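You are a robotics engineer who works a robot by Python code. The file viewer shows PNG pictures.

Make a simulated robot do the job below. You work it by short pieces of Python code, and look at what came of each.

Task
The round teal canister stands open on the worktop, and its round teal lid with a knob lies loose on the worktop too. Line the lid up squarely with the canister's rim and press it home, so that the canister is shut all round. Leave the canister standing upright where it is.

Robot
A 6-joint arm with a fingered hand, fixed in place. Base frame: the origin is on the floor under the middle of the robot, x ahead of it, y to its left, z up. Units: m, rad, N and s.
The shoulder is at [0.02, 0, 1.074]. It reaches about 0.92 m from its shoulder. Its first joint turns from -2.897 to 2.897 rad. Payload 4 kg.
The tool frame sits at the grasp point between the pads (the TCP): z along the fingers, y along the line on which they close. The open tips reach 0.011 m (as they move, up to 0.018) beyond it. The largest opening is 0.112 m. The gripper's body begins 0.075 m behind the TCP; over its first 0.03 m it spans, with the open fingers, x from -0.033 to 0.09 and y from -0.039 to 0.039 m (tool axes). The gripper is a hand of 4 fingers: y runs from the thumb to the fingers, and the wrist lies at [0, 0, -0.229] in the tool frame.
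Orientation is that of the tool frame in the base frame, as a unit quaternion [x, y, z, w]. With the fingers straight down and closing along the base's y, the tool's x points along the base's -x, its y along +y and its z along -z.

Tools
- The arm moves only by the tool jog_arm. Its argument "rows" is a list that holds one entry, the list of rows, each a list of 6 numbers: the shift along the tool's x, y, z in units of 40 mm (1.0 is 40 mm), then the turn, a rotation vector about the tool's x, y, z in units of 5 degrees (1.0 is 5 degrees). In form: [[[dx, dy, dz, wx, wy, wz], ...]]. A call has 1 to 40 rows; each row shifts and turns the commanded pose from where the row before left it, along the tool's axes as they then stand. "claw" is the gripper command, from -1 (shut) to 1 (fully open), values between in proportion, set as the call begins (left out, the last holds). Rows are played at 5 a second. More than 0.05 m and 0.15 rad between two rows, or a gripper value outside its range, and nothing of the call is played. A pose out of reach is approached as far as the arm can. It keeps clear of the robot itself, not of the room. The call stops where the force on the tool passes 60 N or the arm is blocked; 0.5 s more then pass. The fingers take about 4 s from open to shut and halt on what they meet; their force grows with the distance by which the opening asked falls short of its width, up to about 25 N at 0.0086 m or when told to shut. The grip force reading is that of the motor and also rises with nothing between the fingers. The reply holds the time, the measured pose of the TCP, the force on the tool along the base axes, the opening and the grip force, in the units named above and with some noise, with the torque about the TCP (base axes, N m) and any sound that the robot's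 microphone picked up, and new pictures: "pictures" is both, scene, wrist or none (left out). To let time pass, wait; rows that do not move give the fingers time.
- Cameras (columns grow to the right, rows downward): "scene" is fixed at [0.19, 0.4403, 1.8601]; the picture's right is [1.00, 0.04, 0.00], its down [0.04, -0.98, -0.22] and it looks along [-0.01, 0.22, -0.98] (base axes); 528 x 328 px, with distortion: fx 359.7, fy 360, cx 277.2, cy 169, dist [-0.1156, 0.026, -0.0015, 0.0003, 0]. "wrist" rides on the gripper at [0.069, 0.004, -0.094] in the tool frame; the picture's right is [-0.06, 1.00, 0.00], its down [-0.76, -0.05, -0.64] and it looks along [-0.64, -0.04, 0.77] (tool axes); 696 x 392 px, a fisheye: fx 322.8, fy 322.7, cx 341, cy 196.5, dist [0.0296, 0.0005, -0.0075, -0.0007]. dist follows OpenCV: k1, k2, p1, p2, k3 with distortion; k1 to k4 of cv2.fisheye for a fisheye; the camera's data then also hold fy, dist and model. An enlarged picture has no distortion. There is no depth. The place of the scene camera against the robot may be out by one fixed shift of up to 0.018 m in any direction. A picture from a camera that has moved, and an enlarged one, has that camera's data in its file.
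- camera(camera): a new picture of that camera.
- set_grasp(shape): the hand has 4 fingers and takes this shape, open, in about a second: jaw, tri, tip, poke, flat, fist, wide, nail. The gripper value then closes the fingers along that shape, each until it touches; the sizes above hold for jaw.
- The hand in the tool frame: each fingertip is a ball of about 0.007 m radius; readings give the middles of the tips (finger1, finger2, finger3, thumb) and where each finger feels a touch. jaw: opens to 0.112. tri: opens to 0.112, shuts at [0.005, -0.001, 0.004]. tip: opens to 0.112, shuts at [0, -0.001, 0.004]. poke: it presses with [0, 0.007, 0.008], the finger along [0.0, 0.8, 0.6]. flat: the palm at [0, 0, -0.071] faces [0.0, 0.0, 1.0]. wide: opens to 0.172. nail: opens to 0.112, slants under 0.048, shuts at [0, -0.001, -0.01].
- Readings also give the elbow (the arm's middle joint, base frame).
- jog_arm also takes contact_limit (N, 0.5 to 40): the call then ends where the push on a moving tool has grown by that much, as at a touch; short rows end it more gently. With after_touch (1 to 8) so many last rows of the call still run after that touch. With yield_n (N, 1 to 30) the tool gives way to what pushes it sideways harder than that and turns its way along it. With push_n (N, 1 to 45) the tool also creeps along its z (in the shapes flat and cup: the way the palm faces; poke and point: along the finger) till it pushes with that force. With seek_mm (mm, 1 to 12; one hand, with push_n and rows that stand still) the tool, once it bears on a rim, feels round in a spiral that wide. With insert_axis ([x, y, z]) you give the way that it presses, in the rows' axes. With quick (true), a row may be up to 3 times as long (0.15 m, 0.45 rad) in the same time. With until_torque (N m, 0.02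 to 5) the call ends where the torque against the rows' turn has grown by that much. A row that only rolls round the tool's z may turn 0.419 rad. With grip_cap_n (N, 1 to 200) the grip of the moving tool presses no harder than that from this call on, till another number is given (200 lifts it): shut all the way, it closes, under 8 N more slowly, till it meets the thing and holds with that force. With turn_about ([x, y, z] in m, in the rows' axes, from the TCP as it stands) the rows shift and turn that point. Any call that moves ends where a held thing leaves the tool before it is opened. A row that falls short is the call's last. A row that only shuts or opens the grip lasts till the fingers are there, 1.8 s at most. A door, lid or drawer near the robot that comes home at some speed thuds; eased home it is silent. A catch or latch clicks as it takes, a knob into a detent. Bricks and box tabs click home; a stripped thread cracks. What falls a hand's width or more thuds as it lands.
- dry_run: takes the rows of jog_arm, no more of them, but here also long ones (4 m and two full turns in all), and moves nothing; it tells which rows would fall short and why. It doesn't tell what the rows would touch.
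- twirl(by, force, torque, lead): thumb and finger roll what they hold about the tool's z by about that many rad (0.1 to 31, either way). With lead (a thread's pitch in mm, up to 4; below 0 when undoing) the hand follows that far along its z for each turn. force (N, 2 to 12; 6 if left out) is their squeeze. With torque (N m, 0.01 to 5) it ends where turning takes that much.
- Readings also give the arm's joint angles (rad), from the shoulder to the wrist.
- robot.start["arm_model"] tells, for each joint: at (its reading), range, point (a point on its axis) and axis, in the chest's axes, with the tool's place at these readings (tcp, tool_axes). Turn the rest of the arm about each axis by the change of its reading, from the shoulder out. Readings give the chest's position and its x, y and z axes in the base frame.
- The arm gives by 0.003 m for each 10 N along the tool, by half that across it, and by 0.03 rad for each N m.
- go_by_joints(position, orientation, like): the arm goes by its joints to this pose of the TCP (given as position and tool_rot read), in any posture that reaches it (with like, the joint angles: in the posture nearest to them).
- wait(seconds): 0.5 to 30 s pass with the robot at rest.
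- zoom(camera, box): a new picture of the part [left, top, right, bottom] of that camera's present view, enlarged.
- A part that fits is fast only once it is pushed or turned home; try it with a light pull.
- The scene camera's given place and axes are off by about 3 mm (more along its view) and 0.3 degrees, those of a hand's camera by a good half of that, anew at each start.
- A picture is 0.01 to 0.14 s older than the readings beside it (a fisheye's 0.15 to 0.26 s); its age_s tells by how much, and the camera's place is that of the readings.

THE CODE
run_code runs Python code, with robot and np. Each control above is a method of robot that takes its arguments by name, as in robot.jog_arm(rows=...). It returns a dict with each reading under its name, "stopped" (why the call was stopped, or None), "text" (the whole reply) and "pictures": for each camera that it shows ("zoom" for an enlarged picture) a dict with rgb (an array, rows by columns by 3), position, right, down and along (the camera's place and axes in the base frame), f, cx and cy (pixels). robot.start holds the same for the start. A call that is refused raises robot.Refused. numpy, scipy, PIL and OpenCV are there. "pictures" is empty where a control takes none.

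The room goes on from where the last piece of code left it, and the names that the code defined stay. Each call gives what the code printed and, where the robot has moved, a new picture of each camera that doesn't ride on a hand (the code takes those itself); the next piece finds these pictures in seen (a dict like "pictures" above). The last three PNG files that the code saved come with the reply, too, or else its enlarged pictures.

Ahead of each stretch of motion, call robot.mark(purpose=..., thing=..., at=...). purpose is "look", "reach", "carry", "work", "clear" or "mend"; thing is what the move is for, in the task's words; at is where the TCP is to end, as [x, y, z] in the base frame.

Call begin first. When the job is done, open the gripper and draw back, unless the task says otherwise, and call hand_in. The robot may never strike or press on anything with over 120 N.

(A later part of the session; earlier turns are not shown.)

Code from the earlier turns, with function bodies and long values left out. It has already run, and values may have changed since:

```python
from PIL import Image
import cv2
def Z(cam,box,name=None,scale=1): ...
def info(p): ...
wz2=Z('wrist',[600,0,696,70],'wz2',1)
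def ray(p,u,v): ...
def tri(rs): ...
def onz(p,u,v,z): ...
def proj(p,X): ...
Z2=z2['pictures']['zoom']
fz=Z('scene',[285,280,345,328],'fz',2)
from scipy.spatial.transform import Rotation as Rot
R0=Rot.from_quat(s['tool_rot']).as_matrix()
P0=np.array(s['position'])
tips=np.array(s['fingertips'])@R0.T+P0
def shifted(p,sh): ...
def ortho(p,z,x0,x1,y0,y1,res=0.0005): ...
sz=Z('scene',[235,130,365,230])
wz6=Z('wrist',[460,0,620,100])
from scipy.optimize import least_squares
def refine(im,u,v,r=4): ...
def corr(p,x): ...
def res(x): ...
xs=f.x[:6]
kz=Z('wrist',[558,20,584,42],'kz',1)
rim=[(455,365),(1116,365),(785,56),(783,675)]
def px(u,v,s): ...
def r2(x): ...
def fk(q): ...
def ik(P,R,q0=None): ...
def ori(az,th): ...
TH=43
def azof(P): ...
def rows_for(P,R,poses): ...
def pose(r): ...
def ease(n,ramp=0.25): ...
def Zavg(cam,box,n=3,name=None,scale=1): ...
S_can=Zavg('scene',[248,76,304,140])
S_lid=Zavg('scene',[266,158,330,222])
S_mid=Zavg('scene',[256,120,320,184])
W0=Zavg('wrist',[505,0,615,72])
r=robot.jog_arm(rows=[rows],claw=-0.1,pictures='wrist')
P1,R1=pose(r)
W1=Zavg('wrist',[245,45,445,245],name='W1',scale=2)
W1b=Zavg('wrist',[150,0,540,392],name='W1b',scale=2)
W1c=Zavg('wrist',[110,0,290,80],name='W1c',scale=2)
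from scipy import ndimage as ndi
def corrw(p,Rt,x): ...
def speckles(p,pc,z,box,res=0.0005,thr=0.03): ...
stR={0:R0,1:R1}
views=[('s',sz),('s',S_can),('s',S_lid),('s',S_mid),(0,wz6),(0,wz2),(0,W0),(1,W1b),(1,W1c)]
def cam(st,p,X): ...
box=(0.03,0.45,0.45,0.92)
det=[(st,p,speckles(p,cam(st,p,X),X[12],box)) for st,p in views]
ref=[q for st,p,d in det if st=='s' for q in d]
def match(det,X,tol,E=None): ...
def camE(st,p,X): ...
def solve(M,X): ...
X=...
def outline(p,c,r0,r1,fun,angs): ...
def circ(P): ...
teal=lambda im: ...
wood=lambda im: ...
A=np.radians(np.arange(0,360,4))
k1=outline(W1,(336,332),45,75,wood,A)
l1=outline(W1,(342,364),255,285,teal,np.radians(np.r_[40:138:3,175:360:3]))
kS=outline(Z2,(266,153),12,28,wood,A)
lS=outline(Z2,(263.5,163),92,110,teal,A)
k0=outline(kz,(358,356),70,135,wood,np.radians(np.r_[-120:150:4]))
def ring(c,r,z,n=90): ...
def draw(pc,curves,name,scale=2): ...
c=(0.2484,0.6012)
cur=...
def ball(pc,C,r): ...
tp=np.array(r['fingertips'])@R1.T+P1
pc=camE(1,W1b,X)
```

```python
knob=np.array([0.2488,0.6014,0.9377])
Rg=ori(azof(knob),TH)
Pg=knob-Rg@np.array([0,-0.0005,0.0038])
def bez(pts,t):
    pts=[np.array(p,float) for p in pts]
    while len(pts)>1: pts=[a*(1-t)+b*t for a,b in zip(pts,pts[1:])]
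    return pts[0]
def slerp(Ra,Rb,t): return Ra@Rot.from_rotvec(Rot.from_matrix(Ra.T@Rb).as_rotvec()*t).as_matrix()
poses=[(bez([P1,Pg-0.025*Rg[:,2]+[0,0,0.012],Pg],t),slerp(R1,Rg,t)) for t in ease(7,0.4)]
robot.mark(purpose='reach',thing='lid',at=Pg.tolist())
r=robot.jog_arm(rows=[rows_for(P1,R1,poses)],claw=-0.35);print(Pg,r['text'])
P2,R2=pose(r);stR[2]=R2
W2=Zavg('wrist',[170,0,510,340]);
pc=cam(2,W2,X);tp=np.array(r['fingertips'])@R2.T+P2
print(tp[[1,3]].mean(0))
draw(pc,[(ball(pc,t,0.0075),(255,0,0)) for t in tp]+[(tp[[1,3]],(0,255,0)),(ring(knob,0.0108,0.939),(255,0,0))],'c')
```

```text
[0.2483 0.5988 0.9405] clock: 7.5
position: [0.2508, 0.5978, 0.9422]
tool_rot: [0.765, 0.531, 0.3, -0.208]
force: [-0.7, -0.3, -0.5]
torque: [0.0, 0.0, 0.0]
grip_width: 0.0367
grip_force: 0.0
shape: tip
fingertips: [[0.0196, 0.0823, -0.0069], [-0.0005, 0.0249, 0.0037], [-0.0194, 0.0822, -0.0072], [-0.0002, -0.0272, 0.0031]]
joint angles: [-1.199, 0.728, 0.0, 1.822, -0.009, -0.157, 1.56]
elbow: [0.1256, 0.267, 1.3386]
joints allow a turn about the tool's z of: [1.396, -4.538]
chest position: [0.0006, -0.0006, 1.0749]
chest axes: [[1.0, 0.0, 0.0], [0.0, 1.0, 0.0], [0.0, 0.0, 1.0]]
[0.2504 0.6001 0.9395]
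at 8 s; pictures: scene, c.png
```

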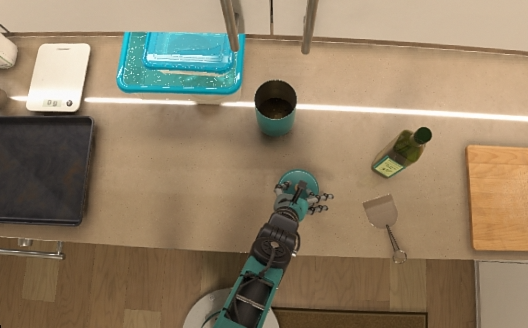

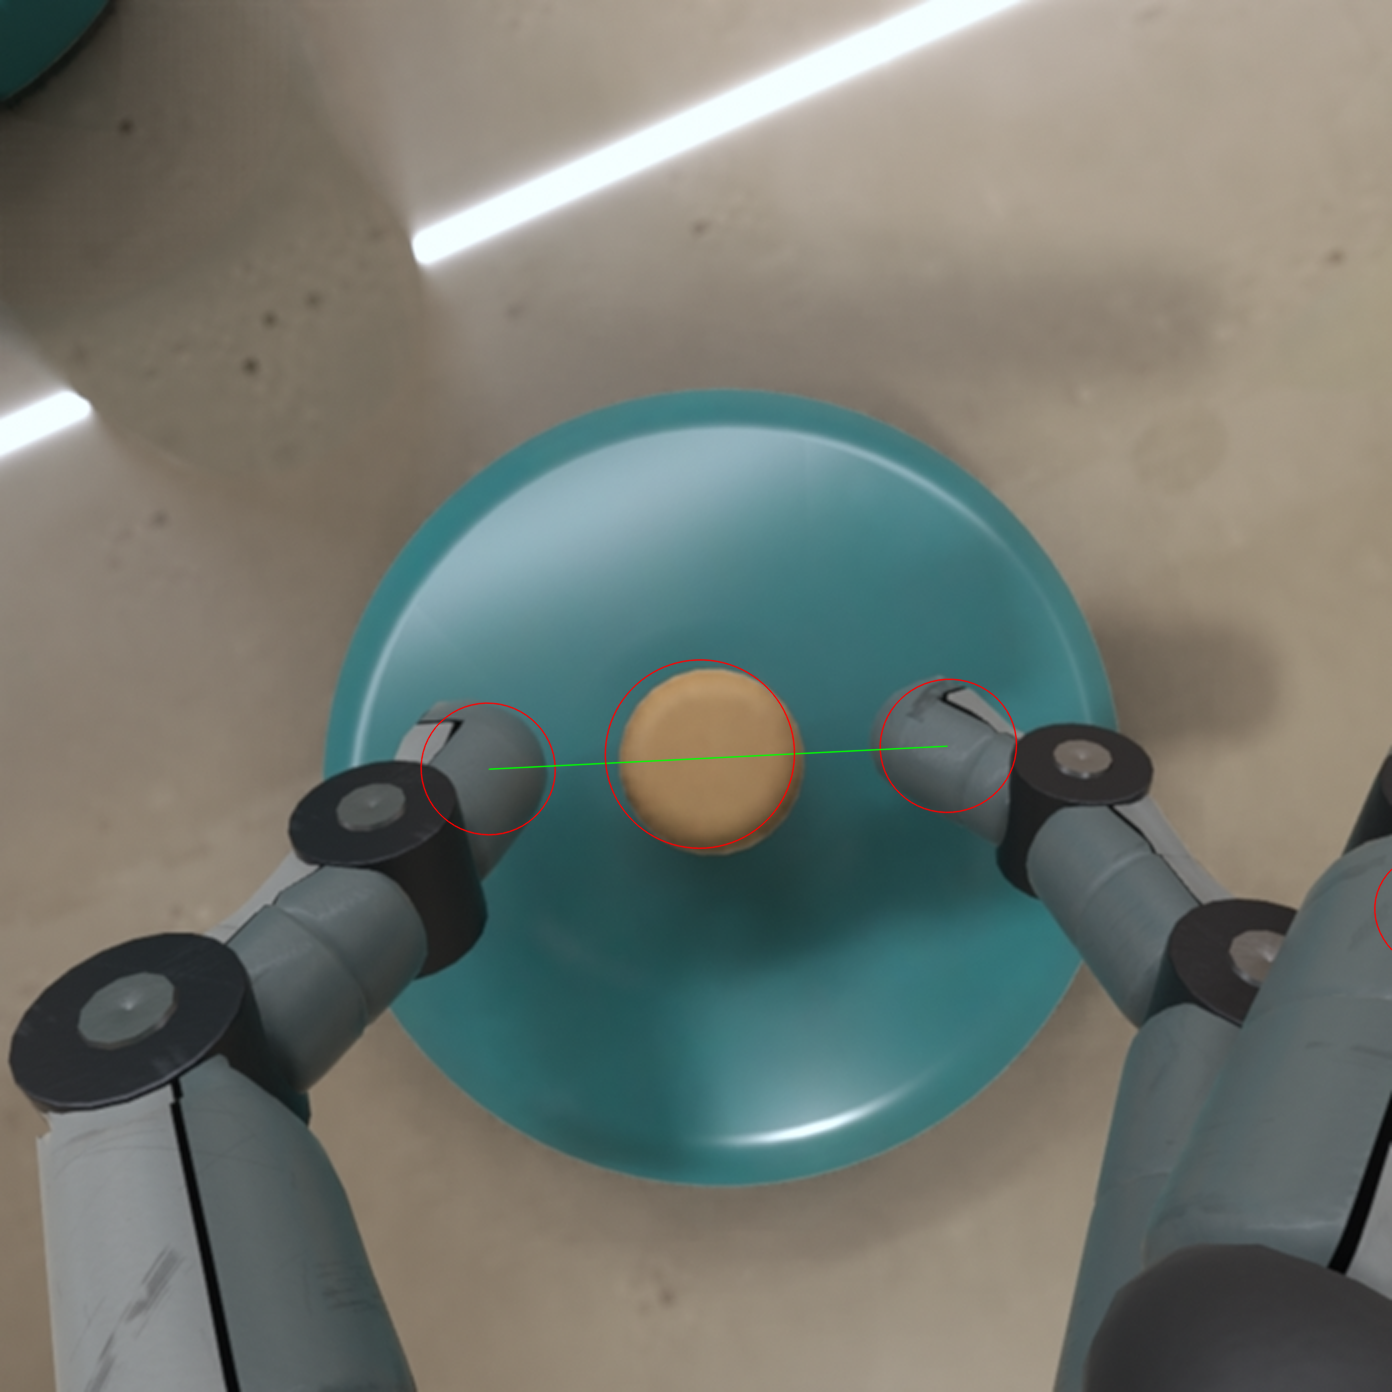

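```python
c_=robot.camera(camera='wrist');print(c_['text'],c_.keys())
W2=Zavg('wrist',[170,0,510,340]);info(W2)
# tool pose from the camera's pose
def camR(p): return np.stack([p['right'],p['down'],p['along']],1)
Tc_R=R0.T@camR(W0);Tc_p=R0.T@(W0['position']-P0)
def toolpose(p):
    R=Rot.from_matrix(camR(p)@Tc_R.T).as_matrix();return p['position']-R@Tc_p,R
for p in (W1,W1b,W1c,W2):
    P,R=toolpose(p);print(P,Rot.from_matrix(R).as_quat())
print(P1,P2,Rot.from_matrix(Rg).as_quat())
P2,R2=toolpose(W2);stR[2]=R2
pc=cam(2,W2,X);tp=np.array(r['fingertips'])@R2.T+P2
print(tp[[1,3]].mean(0))
k2=outline(W2,(355,380),35,60,wood,A);l2=outline(W2,(360,393),185,215,teal,np.radians(np.r_[35:135:3,185:345:3]))
for z in (0.936,0.938,0.94): print(z,circ([onz(pc,*q,z) for q in k2]))
for z in (0.913,0.915): print(z,circ([onz(pc,*q,z) for q in l2]))
draw(pc,[(ball(pc,t,0.0075),(255,0,0)) for t in tp]+[(tp[[1,3]],(0,255,0)),(ring(knob,0.0108,0.939),(255,0,0))],'c')
```

```text
taken dict_keys(['stopped', 'text', 'taken', 'pictures'])
{'position': array([0.249 , 0.5849, 1.0572]), 'right': array([ 0.918 , -0.3943, -0.044 ]), 'down': array([-0.3963, -0.9167, -0.0508]), 'along': array([-0.0204,  0.064 , -0.9977]), 'f': 525.3, 'cx': 350.5, 'cy': 412.0, 'age_s': 0.209} (696, 696, 3)
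[0.2372 0.5698 1.002 ] [ 0.7677  0.526   0.3007 -0.2085]
[0.2372 0.5698 1.002 ] [ 0.7677  0.526   0.3007 -0.2085]
[0.2372 0.5698 1.002 ] [ 0.7677  0.526   0.3007 -0.2085]
[0.2485 0.5987 0.9419] [ 0.7649  0.5299  0.3006 -0.2093]
[0.2379 0.5689 1.0013] [0.2508 0.5978 0.9422] [ 0.766   0.5281  0.3017 -0.208 ]
[0.2481 0.601  0.9392]
0.936 (array([0.2497, 0.6004, 0.0109]), np.float64(4.4458252730358166e-05))
0.938 (array([0.2497, 0.6002, 0.0107]), np.float64(4.374003761373722e-05))
0.94 (array([0.2497, 0.5999, 0.0105]), np.float64(4.302134563853241e-05))
0.913 (array([0.2499, 0.6004, 0.0554]), np.float64(2.5481672126199256e-05))
0.915 (array([0.2499, 0.6002, 0.0547]), np.float64(2.513296405583232e-05))
at 8 s; pictures: c.png
```

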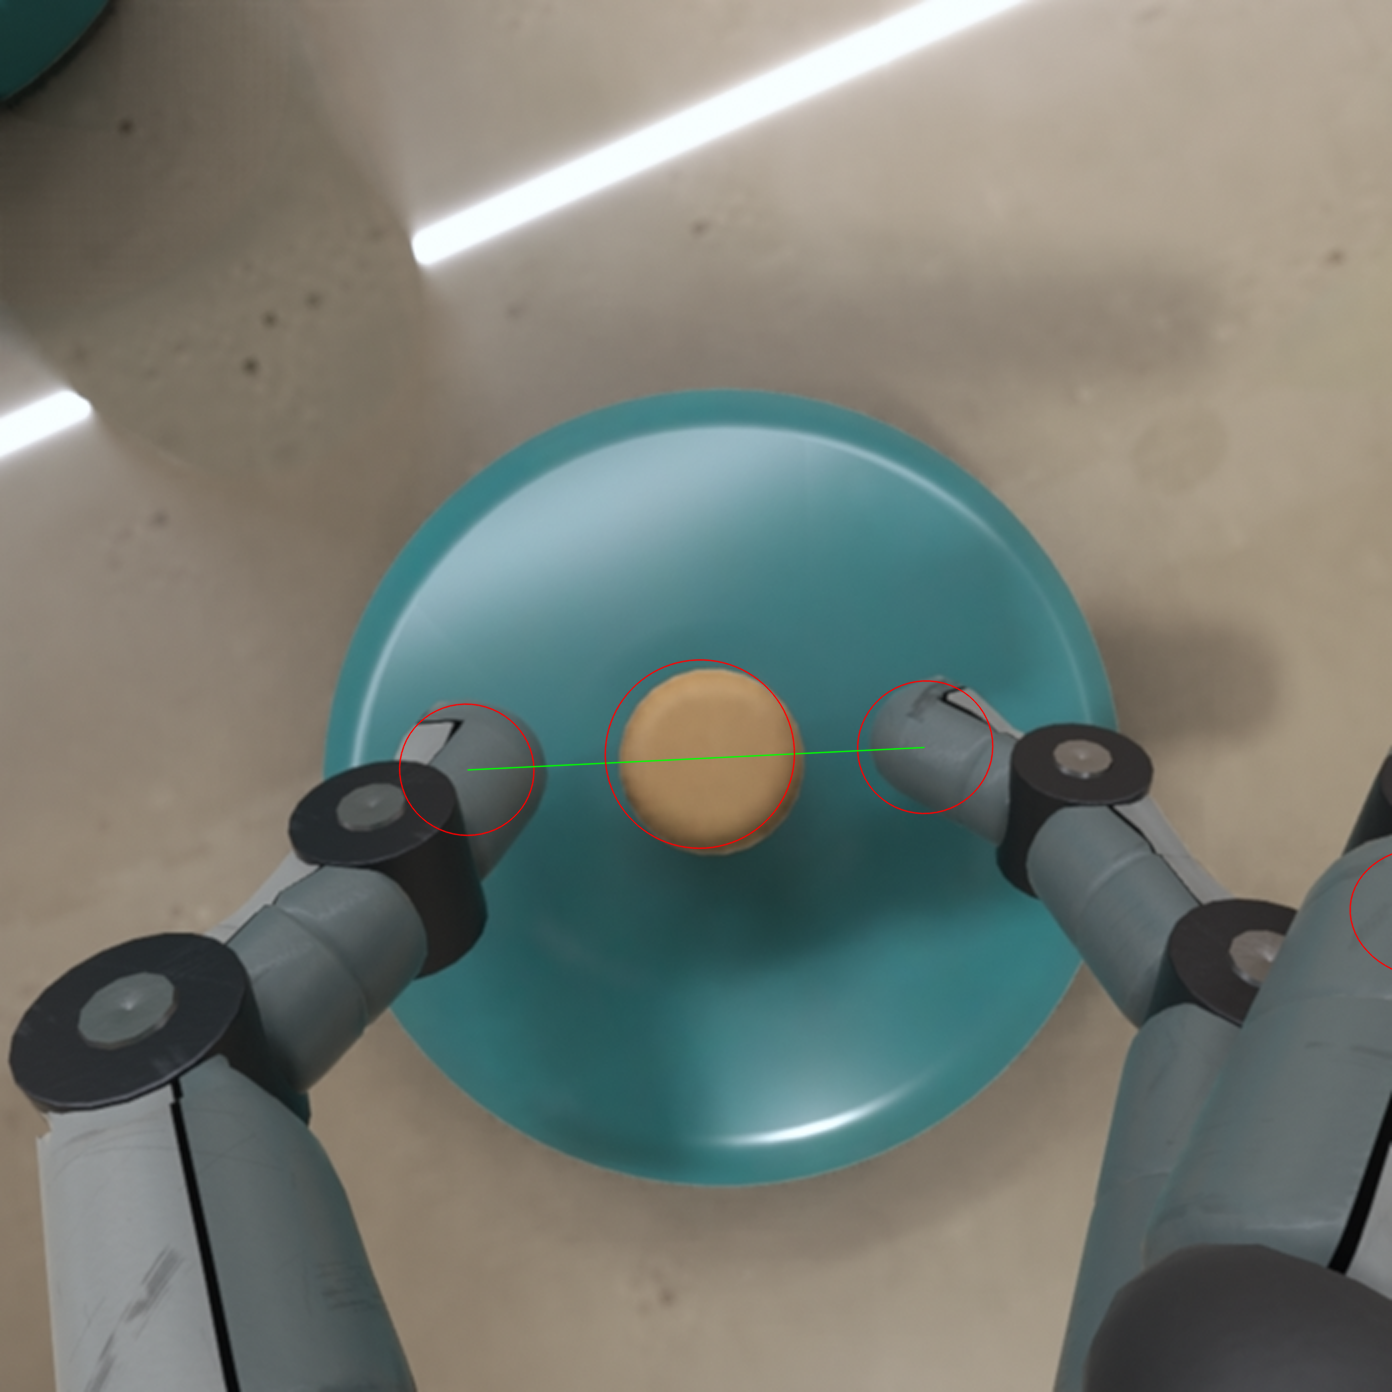

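```python
def shift_rows(R,ds): return [[float(v) for v in np.r_[R.T@np.array(d)/0.04,0,0,0]] for d in ds]
robot.mark(purpose='reach',thing='lid',at=(P2+[0,0,-0.0025]).tolist())
r=robot.jog_arm(rows=[shift_rows(R2,[[0,-0.0002,-0.0025],[0,0,0],[0,0,0],[0,0,0],[0,0,0]])],claw=-1);print(r['text'])
P3,R3=pose(r)
W3=Zavg('wrist',[170,0,510,340],name='c',scale=2);print(toolpose(W3)[0])
```

```text
clock: 9.0
position: [0.2495, 0.5974, 0.9404]
tool_rot: [0.765, 0.531, 0.3, -0.209]
force: [0.1, 0.4, 0.4]
mean force: [0.01, 0.14, 0.09]
torque: [0.02, 0.05, -0.01]
grip_width: 0.0173
grip_force: 24.8
shape: tip
fingertips: [[0.0196, 0.0823, -0.0069], [0.0001, 0.013, 0.0037], [-0.0194, 0.0822, -0.0072], [0.0002, -0.016, 0.0018]]
touch: [-, [0.0001, 0.0094, 0.0022], -, [-0.0007, -0.0107, 0.0012]]
joint angles: [-1.199, 0.731, 0.0, 1.824, -0.01, -0.161, 1.56]
elbow: [0.1245, 0.2657, 1.3369]
joints allow a turn about the tool's z of: [1.396, -4.538]
chest position: [0.0006, -0.0006, 1.0749]
chest axes: [[1.0, 0.0, 0.0], [0.0, 1.0, 0.0], [0.0, 0.0, 1.0]]
[0.2495 0.5993 0.9398]
at 9 s; pictures: scene, c.png
```

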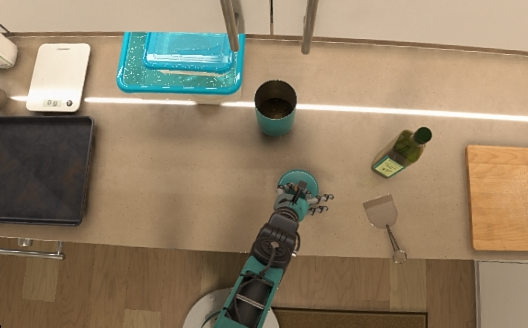

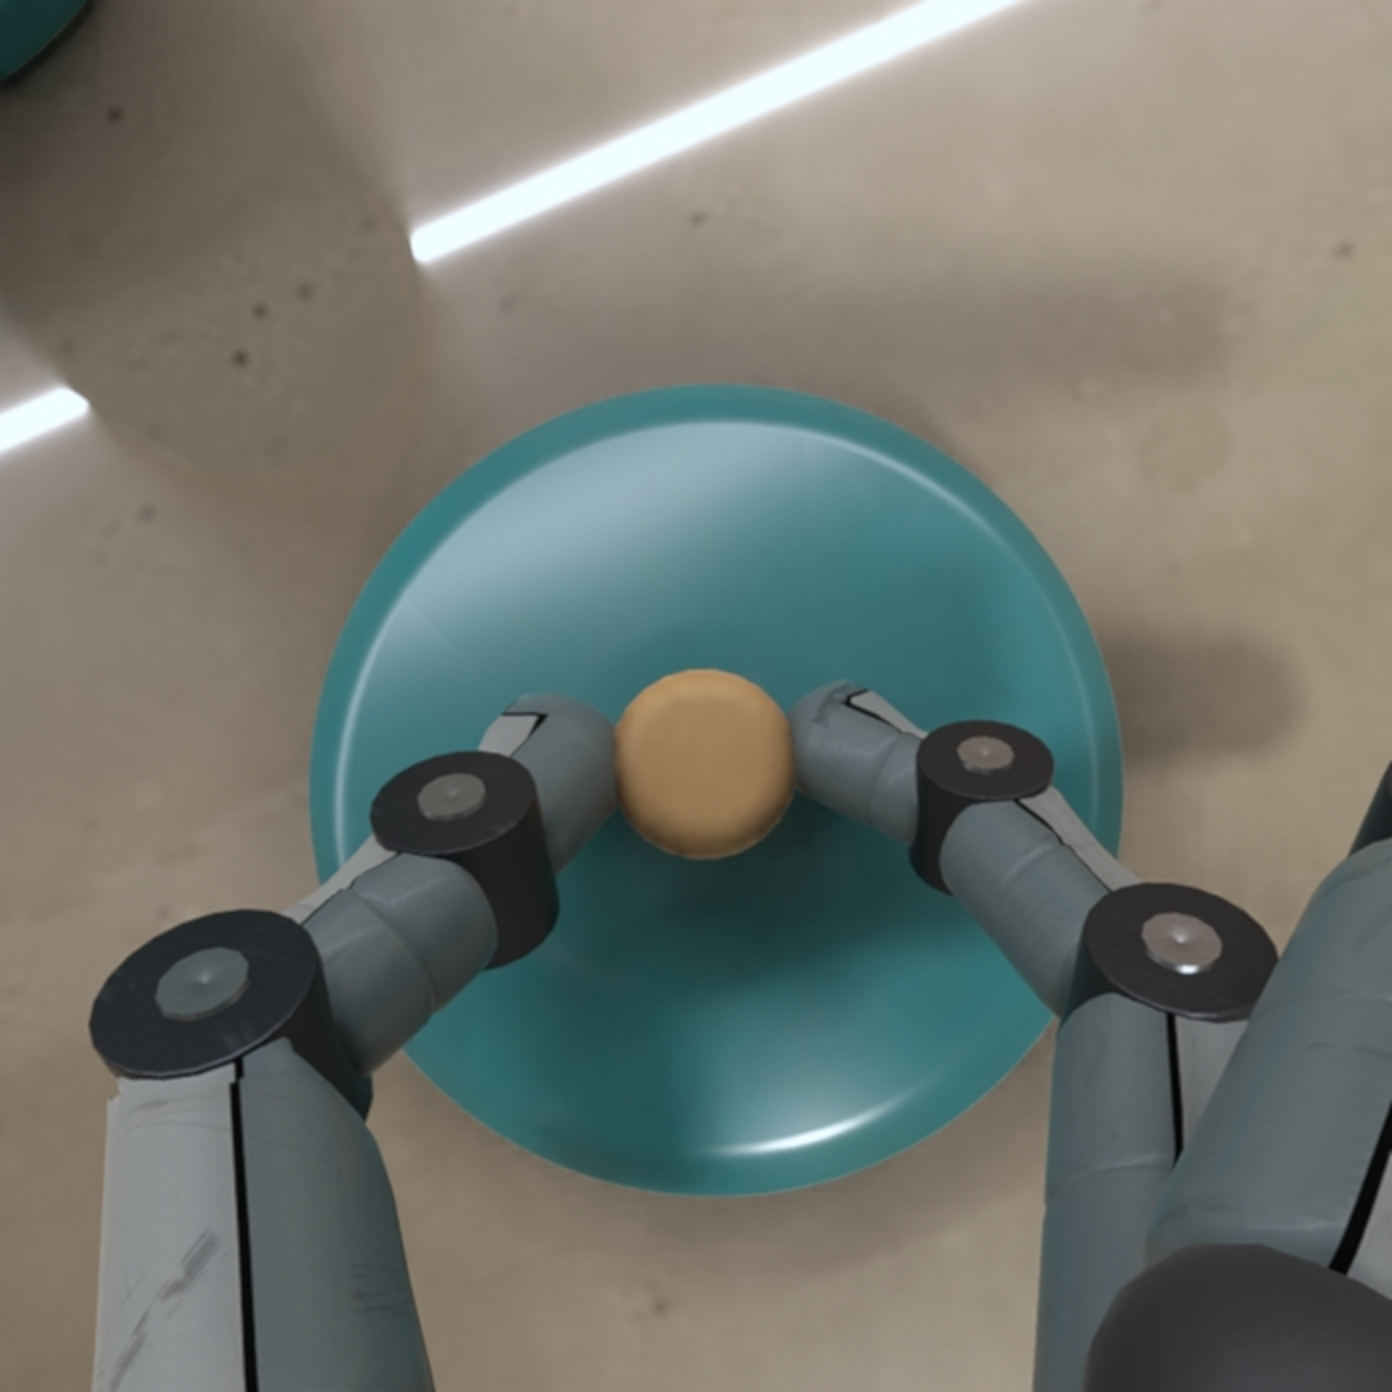

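```python
stR[3]=R3
def fitcirc3d(pc,uv,rad,c0,free_tilt=True):
    rays=np.array([ray(pc,*q)[1] for q in uv]);o=pc['position']
    def res(x):
        n=np.array([x[3],x[4],1.]) if free_tilt else np.array([0,0,1.]);n=n/np.linalg.norm(n)
        t=((x[:3]-o)@n)/(rays@n);Q=o+rays*t[:,None]
        return np.linalg.norm(Q-x[:3],axis=1)-rad
    f=least_squares(res,np.r_[c0,0,0]);f=least_squares(res,f.x,loss='cauchy',f_scale=0.0001)
    return f.x,np.median(np.abs(f.fun))
LA=np.radians(np.r_[38:135:2,172:345:2])
def lidpose(p,Rt,c0):
    pc=corrw(p,Rt,X[6:12])
    l=outline(p,(358,395),185,222,teal,LA);k=outline(p,(352,382),35,60,wood,np.radians(np.r_[30:150:4,210:330:4]))
    L=fitcirc3d(pc,l,0.0551,c0-[0,0,0.025]);K=fitcirc3d(pc,k,0.0108,c0,False)
    return L,K,l,k
for p,Rt in ((W2,R2),(W3,R3)):
    L,K,_,_=lidpose(p,Rt,P3);print(L,K,K[0][:3]-L[0][:3])
Pt,Rt=toolpose(W3);lid_t=Rt.T@(L[0][:3]-Pt);print('lid in tool',lid_t)
# rim in scene: ridge of the bright rim line
def ridge(p,pts_in,pts_out,fun):
    g=cv2.GaussianBlur(fun(p['rgb'].astype(np.float32)),(0,0),0.7);out=[]
    for a,b in zip(pts_in,pts_out):
        t=np.linspace(0,1,80)[:,None];q=a+(b-a)*t
        pr=ndi.map_coordinates(g,[q[:,1],q[:,0]],order=3,mode='nearest');out.append(q[np.argmax(np.gradient(pr))])
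    return np.array(out)
Sc=cam('s',S_can,X)
c0=circ([onz(Sc,*px(u,v,3),1.035) for u,v in rim])[0]
rimS=ridge(S_can,proj(Sc,ring(c0,c0[2]-0.003,1.035)),proj(Sc,ring(c0,c0[2]+0.001,1.035)),lambda im:im.mean(2))
for z in (1.025,1.03,1.035,1.04,1.045): print(z,circ([onz(Sc,*q,z) for q in rimS]),circ([onz(Sc,*px(u,v,3),z) for u,v in rim])[0])
pc=camE(1,W1c,X)
b1=outline(W1c,(330,175),160,215,teal,np.radians(np.r_[-5:110:3]))
for z in (0.899,0.901): print('base',circ([onz(pc,*q,z) for q in b1]))
```

```text
(array([ 0.2498,  0.6001,  0.9138, -0.0025, -0.0075]), np.float64(2.334576579582706e-05)) (array([0.2497, 0.6002, 0.9373, 0.    , 0.    ]), np.float64(3.700606870745554e-05)) [-0.0002  0.0001  0.0235]
(array([ 0.2499,  0.6005,  0.9144, -0.0017, -0.0088]), np.float64(1.73291582086961e-05)) (array([0.2497, 0.6007, 0.9381, 0.    , 0.    ]), np.float64(3.422761057471791e-05)) [-0.0002  0.0002  0.0237]
lid in tool [-0.0164  0.      0.0194]
1.025 (array([0.1801, 0.8068, 0.0528]), np.float64(0.00011204072033949714)) [0.1802 0.8066 0.0537]
1.03 (array([0.1803, 0.8046, 0.0525]), np.float64(0.00011136604485552024)) [0.1803 0.8044 0.0534]
1.035 (array([0.1804, 0.8024, 0.0522]), np.float64(0.00011069135049737028)) [0.1804 0.8022 0.053 ]
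1.04 (array([0.1805, 0.8002, 0.0519]), np.float64(0.00011001657367793252)) [0.1806 0.8    0.0527]
1.045 (array([0.1806, 0.7981, 0.0515]), np.float64(0.00010934190130625077)) [0.1807 0.7979 0.0524]
base (array([0.1797, 0.8049, 0.0532]), np.float64(4.0398598800575614e-05))
base (array([0.1802, 0.8026, 0.0527]), np.float64(4.0039305508089706e-05))
at 9 s; pictures: none, as the robot has not moved
```

```python
can=np.array([0.1803,0.8030,1.034])
Rcan=ori(azof(can),TH);rad=np.array([*(can[:2]-[0.02,0]),0]);rad/=np.linalg.norm(rad)
Pon=can+[0,0,0.0155]-Rcan@lid_t   # TCP with the skirt's lower edge at rim height
Pstop=Pon-0.05*rad+[0,0,0.02]
Pc=np.array([0.2495,0.5982,0.9399]);Rc=Rot.from_quat([0.765,0.5307,0.300,-0.2088]).as_matrix()
ctrl=[Pc,Pc+[0,0,0.11],np.array([0.228,0.635,1.10]),Pstop]
tt=np.linspace(0,1,400);cv=np.array([bez(ctrl,t) for t in tt]);sl=np.r_[0,np.cumsum(np.linalg.norm(np.diff(cv,axis=0),axis=1))]
poses=[]
for e in ease(14,0.35):
    p=bez(ctrl,np.interp(e*sl[-1],sl,tt));poses.append((p,slerp(Rc,ori(azof(p),TH),min(1,e*4))))
for p,_ in poses: print(p,'gap side %.3f up %.3f'%(np.linalg.norm(p[:2]-Pon[:2])-0.108,p[2]-Pon[2]))
rows=rows_for(Pc,Rc,poses);t=robot.dry_run(rows=[rows])['text'];print(t)
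ok=all(max(np.linalg.norm(p[:2]-Pon[:2])-0.108,p[2]-Pon[2])>0.009 for p in cv);print(ok)
if ok and t.startswith('every'):
    robot.mark(purpose='carry',thing='lid',at=Pon.tolist())
    r=robot.jog_arm(rows=[rows]);print(r['text']);Pc,Rc=poses[-1]
    W4=Zavg('wrist',[170,0,510,340],name='c',scale=2);print(toolpose(W4)[0])
```

```text
[0.2495 0.5982 0.943 ] gap side 0.107 up -0.132
[0.2494 0.5984 0.9522] gap side 0.107 up -0.123
[0.249  0.5991 0.9675] gap side 0.106 up -0.107
[0.2477 0.6013 0.9889] gap side 0.104 up -0.086
[0.2446 0.607  1.0157] gap side 0.097 up -0.059
[0.2384 0.6183 1.0428] gap side 0.085 up -0.032
[0.2291 0.636  1.0652] gap side 0.065 up -0.010
[0.2173 0.6588 1.0807] gap side 0.040 up 0.006
[0.2043 0.6843 1.0897] gap side 0.012 up 0.015
[0.192  0.7087 1.0938] gap side -0.014 up 0.019
[0.1825 0.7279 1.0951] gap side -0.034 up 0.020
[0.1757 0.7417 1.0952] gap side -0.048 up 0.020
[0.1716 0.75   1.095 ] gap side -0.056 up 0.020
[0.1702 0.7527 1.0949] gap side -0.058 up 0.020
every row is in reach
fingertips at the last pose, as now bent (base frame): [[0.252, 0.745, 1.113], [0.183, 0.753, 1.092], [0.247, 0.718, 1.087], [0.155, 0.757, 1.093]]
True
clock: 12.1
position: [0.1692, 0.7529, 1.0959]
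tool_rot: [0.722, 0.586, 0.285, -0.231]
force: [-0.5, -0.1, -0.9]
torque: [-0.02, -0.01, 0.02]
grip_width: 0.0165
grip_force: 24.7
shape: tip
fingertips: [[0.0188, 0.0656, 0.0037], [0.0004, 0.012, 0.004], [-0.0189, 0.0656, 0.0026], [0.0, -0.0152, 0.002]]
touch: [-, [-0.0002, 0.0106, 0.0043], -, [-0.001, -0.0104, 0.0017]]
joint angles: [-1.379, 0.829, 0.0, 1.021, 0.009, 0.541, 1.576]
elbow: [0.0803, 0.3055, 1.3063]
joints allow a turn about the tool's z of: [1.396, -4.538]
chest position: [0.0006, -0.0006, 1.0749]
chest axes: [[1.0, 0.0, 0.0], [0.0, 1.0, 0.0], [0.0, 0.0, 1.0]]
[0.1687 0.7546 1.095 ]
at 12 s; pictures: scene, c.png
```

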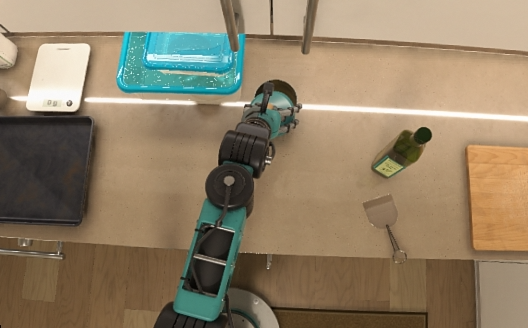

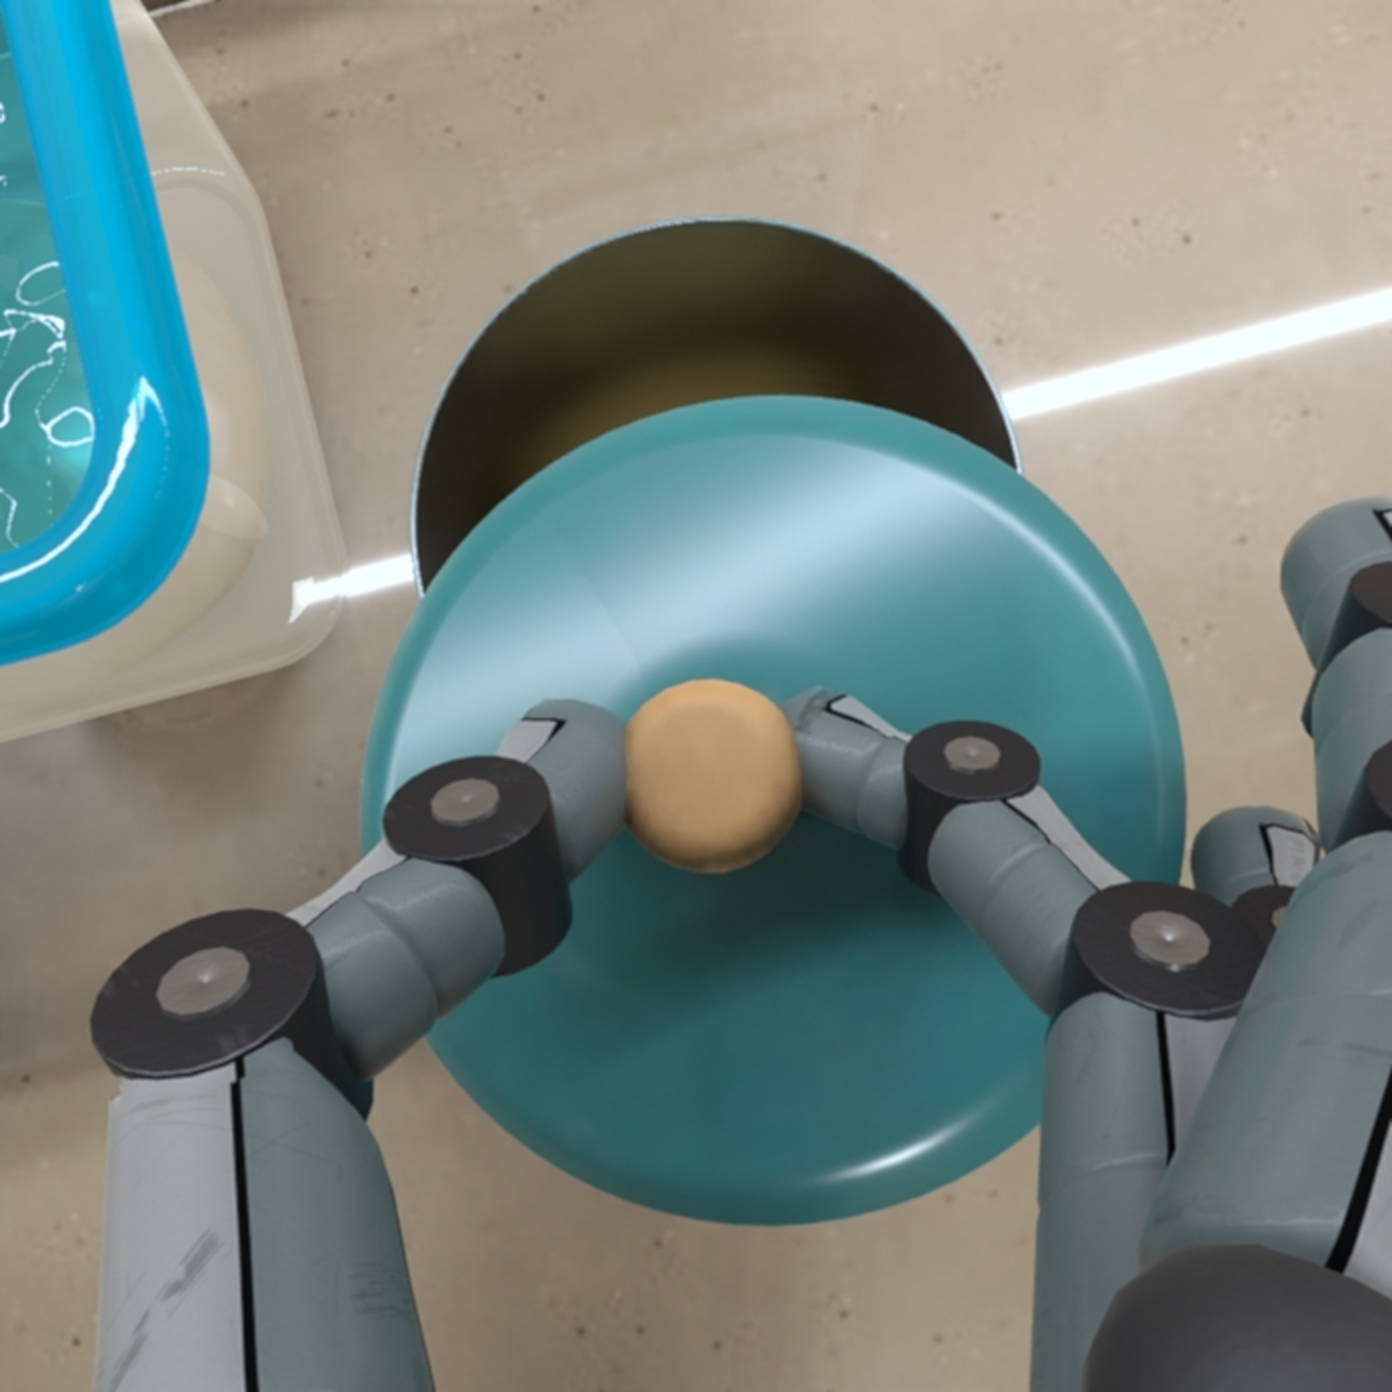

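```python
W4b=Zavg('wrist',[170,0,510,340]);P4,R4=toolpose(W4b);stR[4]=R4;print(P4)
def lidpose(p,cl,ck,c0,LA=LA):
    Pt,Rt=toolpose(p);pc=corrw(p,Rt,X[6:12])
    l=outline(p,cl,190,225,teal,LA);k=outline(p,ck,35,60,wood,np.radians(np.r_[30:140:4,215:310:4]))
    L=fitcirc3d(pc,l,0.0551,c0-[0,0,0.025]);K=fitcirc3d(pc,k,0.0108,c0,False)
    return L,K,l,k,pc
def ring3(x,r,dz=0):
    n=np.array([x[3],x[4],1.]);n/=np.linalg.norm(n);e1=np.cross([0,1,0],n);e1/=np.linalg.norm(e1);e2=np.cross(n,e1)
    a=np.linspace(0,2*np.pi,120)[:,None];return x[:3]+n*dz+r*(np.cos(a)*e1+np.sin(a)*e2)
LA4=np.radians(np.r_[54:142:2,178:366:2])
for p in (W4,W4b):
    L,K,l,k,pc=lidpose(p,(387,405),(356,388),P4,LA4);d=K[0][:3]-L[0][:3];print(L,K,d,d/d[2])
rr=ring(can,1,0)[:, :2]-can[:2]
ang=np.radians(np.r_[5:175:3]);u=np.stack([np.cos(ang),np.sin(ang),0*ang],1)
rim4=ridge(W4b,proj(pc,can+u*0.047),proj(pc,can+u*0.056),lambda im:np.minimum(im.mean(2),130))
for z in (1.028,1.031,1.034,1.037): print(z,circ([onz(pc,*q,z) for q in rim4]))
draw(pc,[(ring3(L[0],0.0551),(255,0,0)),(ring3(L[0],0.0551,-0.0155),(255,255,0)),(ring(can,0.053,can[2]),(0,255,0))],'c')
S4=Zavg('scene',[240,70,312,142],name='s4',scale=3)
```

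```text
[0.1687 0.7546 1.095 ]
(array([ 0.1723,  0.7526,  1.0722, -0.1568,  0.0587]), np.float64(3.0507613819740625e-05)) (array([0.1691, 0.7543, 1.0951, 0.    , 0.    ]), np.float64(3.327995774856686e-05)) [-0.0032  0.0016  0.0229] [-0.1395  0.0713  1.    ]
(array([ 0.1723,  0.7526,  1.0722, -0.1573,  0.0591]), np.float64(2.7746990012511574e-05)) (array([0.1691, 0.7543, 1.0952, 0.    , 0.    ]), np.float64(3.5245170540532805e-05)) [-0.0032  0.0016  0.0229] [-0.139   0.0709  1.    ]
1.028 (array([0.1813, 0.8069, 0.0534]), np.float64(5.348490803456368e-05))
1.031 (array([0.1811, 0.8058, 0.0525]), np.float64(5.242254441762545e-05))
1.034 (array([0.181 , 0.8048, 0.0517]), np.float64(5.136522130660959e-05))
1.037 (array([0.1808, 0.8037, 0.0508]), np.float64(5.0313032168597394e-05))
at 12 s; pictures: c.png, s4.png
```

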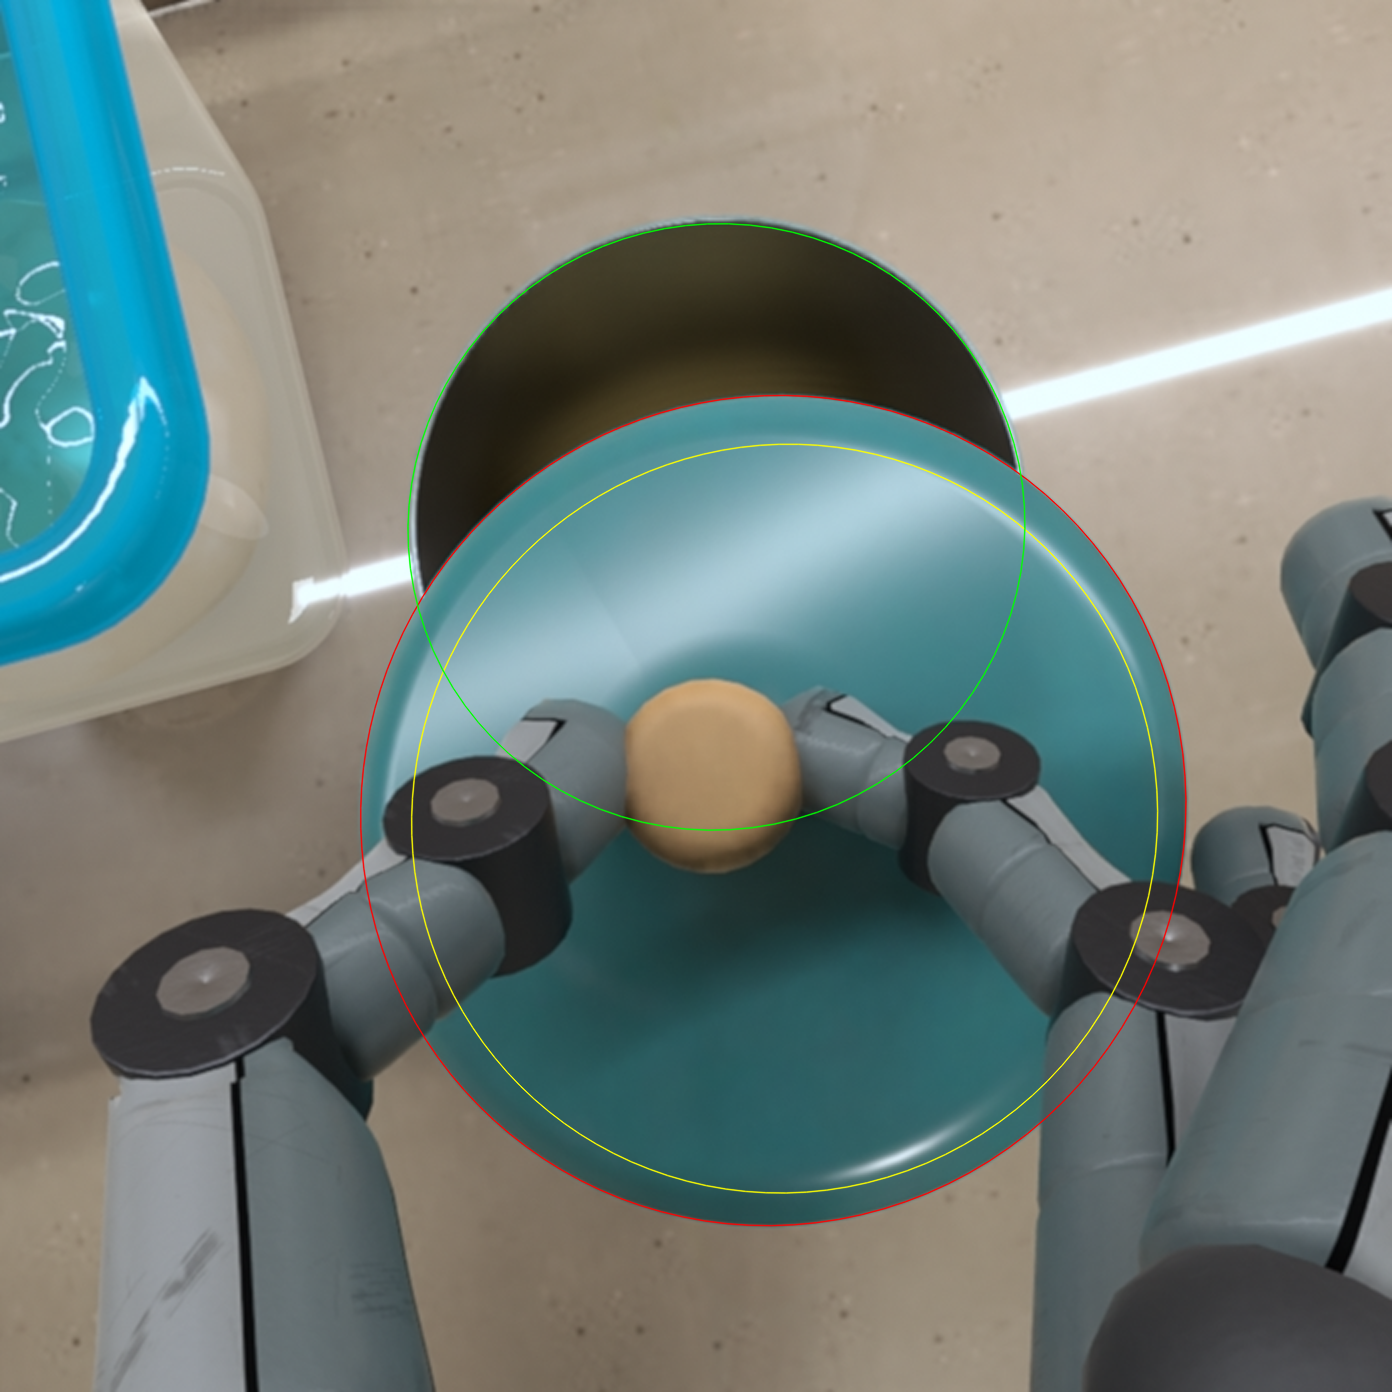

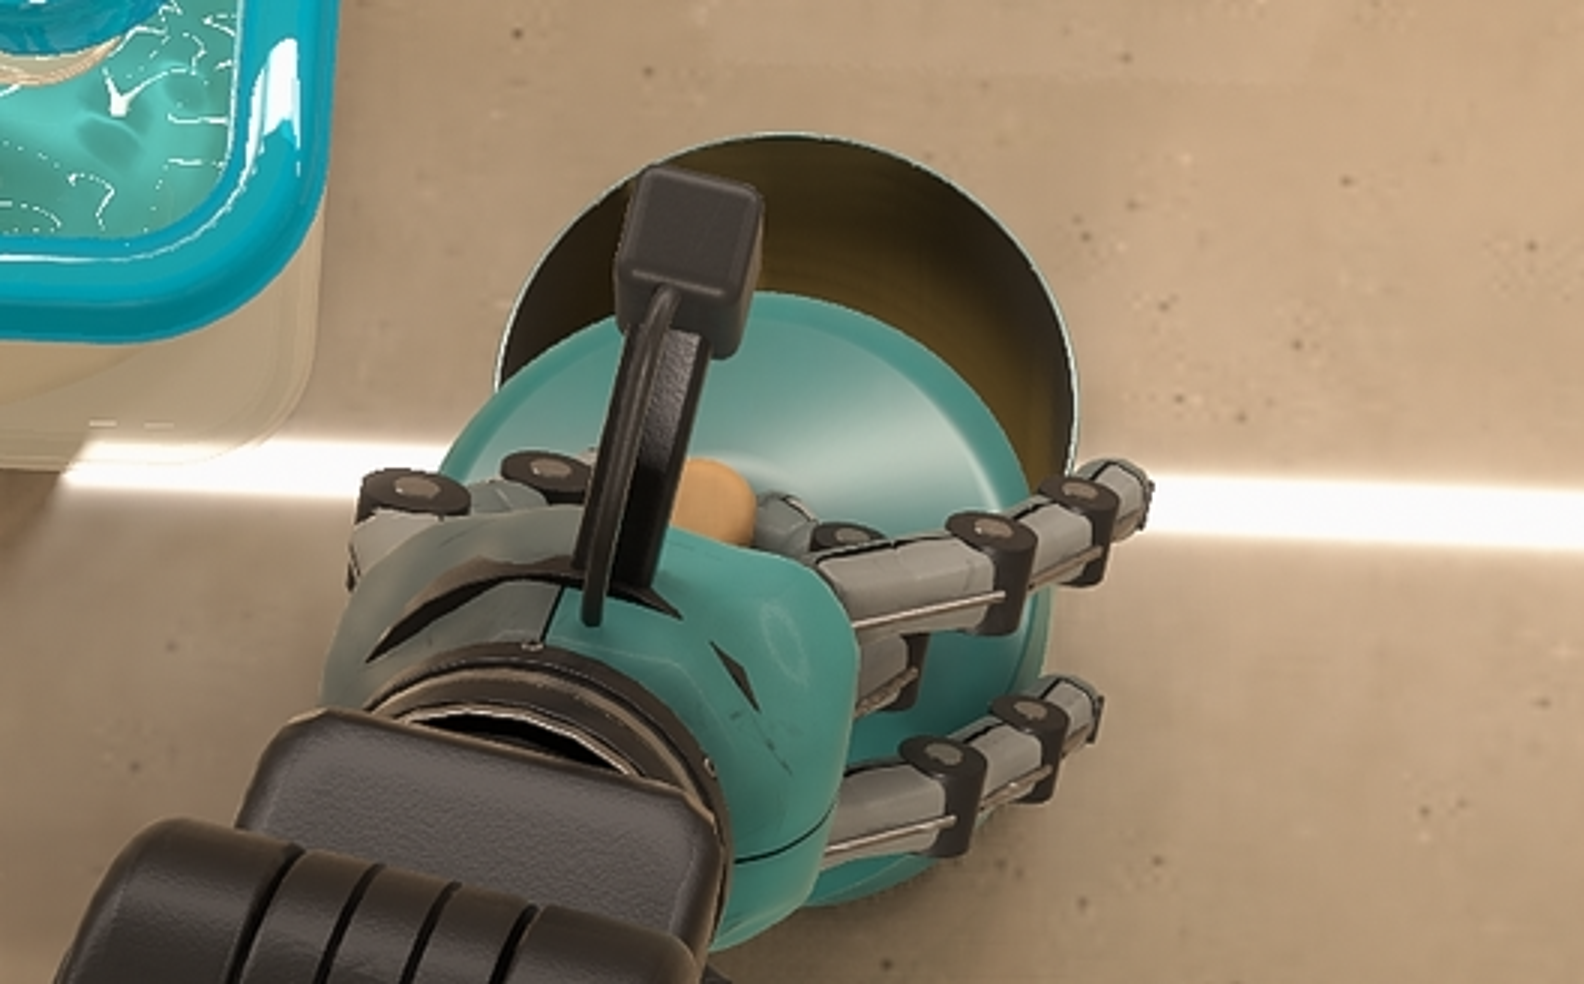

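```python
W4w=Zavg('wrist',[100,0,590,392]);
S4b=Zavg('scene',[250,45,360,115]);S4c=Zavg('scene',[290,90,390,160])
def onzv(p,uv,z):
    uv=np.asarray(uv);d=((uv[:,:1]-p['cx'])/p['f'])*p['right']+((uv[:,1:]-p['cy'])/p['f'])*p['down']+p['along']
    return p['position']+d*((z-p['position'][2])/d[:,2:])
def solve(M,X):
    G={}
    for a,b in M: G.setdefault((id(a[1]),id(b[1])),[a[0],a[1],b[0],b[1],[],[]]);G[(id(a[1]),id(b[1]))][4].append(a[2]);G[(id(a[1]),id(b[1]))][5].append(b[2])
    def res(X):
        r=[]
        for s1,p1,s2,p2,u1,u2 in G.values():
            e=(onzv(camE(s1,p1,X),u1,X[12])-onzv(camE(s2,p2,X),u2,X[12]))[:,:2]/0.0002
            r+=list((e/(1+(e*e).sum(1,keepdims=True)/4)**.35).ravel())
        F=corr(fz,X[:6])
        for t,(u,v) in zip(tips,((347,243),(494,252),(643,258))): r+=list((onz(F,u/2,v/2,t[2])-t)[:2]/np.array([0.0015,0.003]))
        r+=list(X[:3]/0.01)+list(X[3:6]/0.005)+list(X[6:9]/0.0017)+list(X[9:12]/0.003)
        for k in range((len(X)-13)//6): r+=list(X[13+6*k:16+6*k]/0.0008)+list(X[16+6*k:19+6*k]/0.002)
        return np.array(r)
    f=least_squares(res,X,x_scale=0.001)
    return f.x,np.sqrt(np.diag(np.linalg.inv(f.jac.T@f.jac))),f
Xold=X.copy()
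X=np.r_[X[:25],np.zeros(18)]
box=(-0.05,0.48,0.45,1.03)
for st,p in (('s',S4),('s',S4b),('s',S4c),(2,W2),(3,W3),(4,W4b),(4,W4w)):
    det.append((st,p,speckles(p,camE(st,p,X),X[12],box)));print(st,len(det[-1][2]))
for tol in (0.004,0.0012,0.0008):
    M=match(det,X,tol);X,sd,f=solve(M,X);print(len(M),np.median(np.abs(f.fun[:2*len(M)]))*.2)
print(X[:13]);print(X[13:].reshape(-1,6));print([sum(1 for a,b in M if a[0]==k) for k in range(5)])
pc4=camE(4,W4b,X);Sc=camE('s',S_can,X)
for z in (1.029,1.031,1.033,1.035): print(z,circ(onzv(pc4,rim4,z))[0],circ(onzv(Sc,rimS,z))[0])
print('base',circ(onzv(camE(1,W1c,X),b1,X[12]+0.001)))
l4=outline(W4b,(387,405),190,225,teal,LA4)
l3=outline(W3,(358,395),185,222,teal,LA)
print('lid on table',fitcirc3d(camE(3,W3,X),l3,0.0551,P3-[0,0,.025]),fitcirc3d(camE(1,W1,X),l1,0.0551,P3-[0,0,.025]))
L4=fitcirc3d(pc4,l4,0.0551,P4-[0,0,.025])[0];print('lid now',L4)
```

```text
s 73
s 61
s 45
2 21
3 24
4 83
4 137
462 0.061926471993959176
455 0.054312655658447555
451 0.0516069378816771
[ 0.0075  0.006  -0.0029 -0.0023 -0.0035 -0.0006  0.0013 -0.0022 -0.
 -0.003   0.0001 -0.0053  0.8977]
[[-0.0003 -0.0005  0.0002 -0.0002  0.0005 -0.0015]
 [ 0.0001 -0.     -0.     -0.0043 -0.0072  0.0066]
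 [ 0.      0.001   0.0002  0.0012  0.0012 -0.0038]
 [-0.0004  0.0005 -0.0004  0.0008  0.0008 -0.0005]
 [ 0.0005 -0.0013 -0.0001  0.0001  0.002  -0.0005]]
[101, 107, 34, 49, 160]
1.029 [0.181  0.8052 0.053 ] [0.1804 0.8048 0.0525]
1.031 [0.1809 0.8045 0.0525] [0.1805 0.8039 0.0524]
1.033 [0.1807 0.8038 0.0519] [0.1805 0.8031 0.0523]
1.035 [0.1806 0.8031 0.0513] [0.1805 0.8022 0.0521]
base (array([0.1803, 0.8039, 0.0532]), np.float64(3.7425362403621654e-05))
lid on table (array([ 0.249 ,  0.6013,  0.914 ,  0.0016, -0.0093]), np.float64(1.7329162865769437e-05)) (array([ 0.2494,  0.6013,  0.914 , -0.0015, -0.0086]), np.float64(1.846077330379392e-05))
lid now [ 0.1722  0.7515  1.0721 -0.1526  0.0601]
at 12 s; pictures: 078_zoom.png, 079_zoom.png, 080_zoom.png
```

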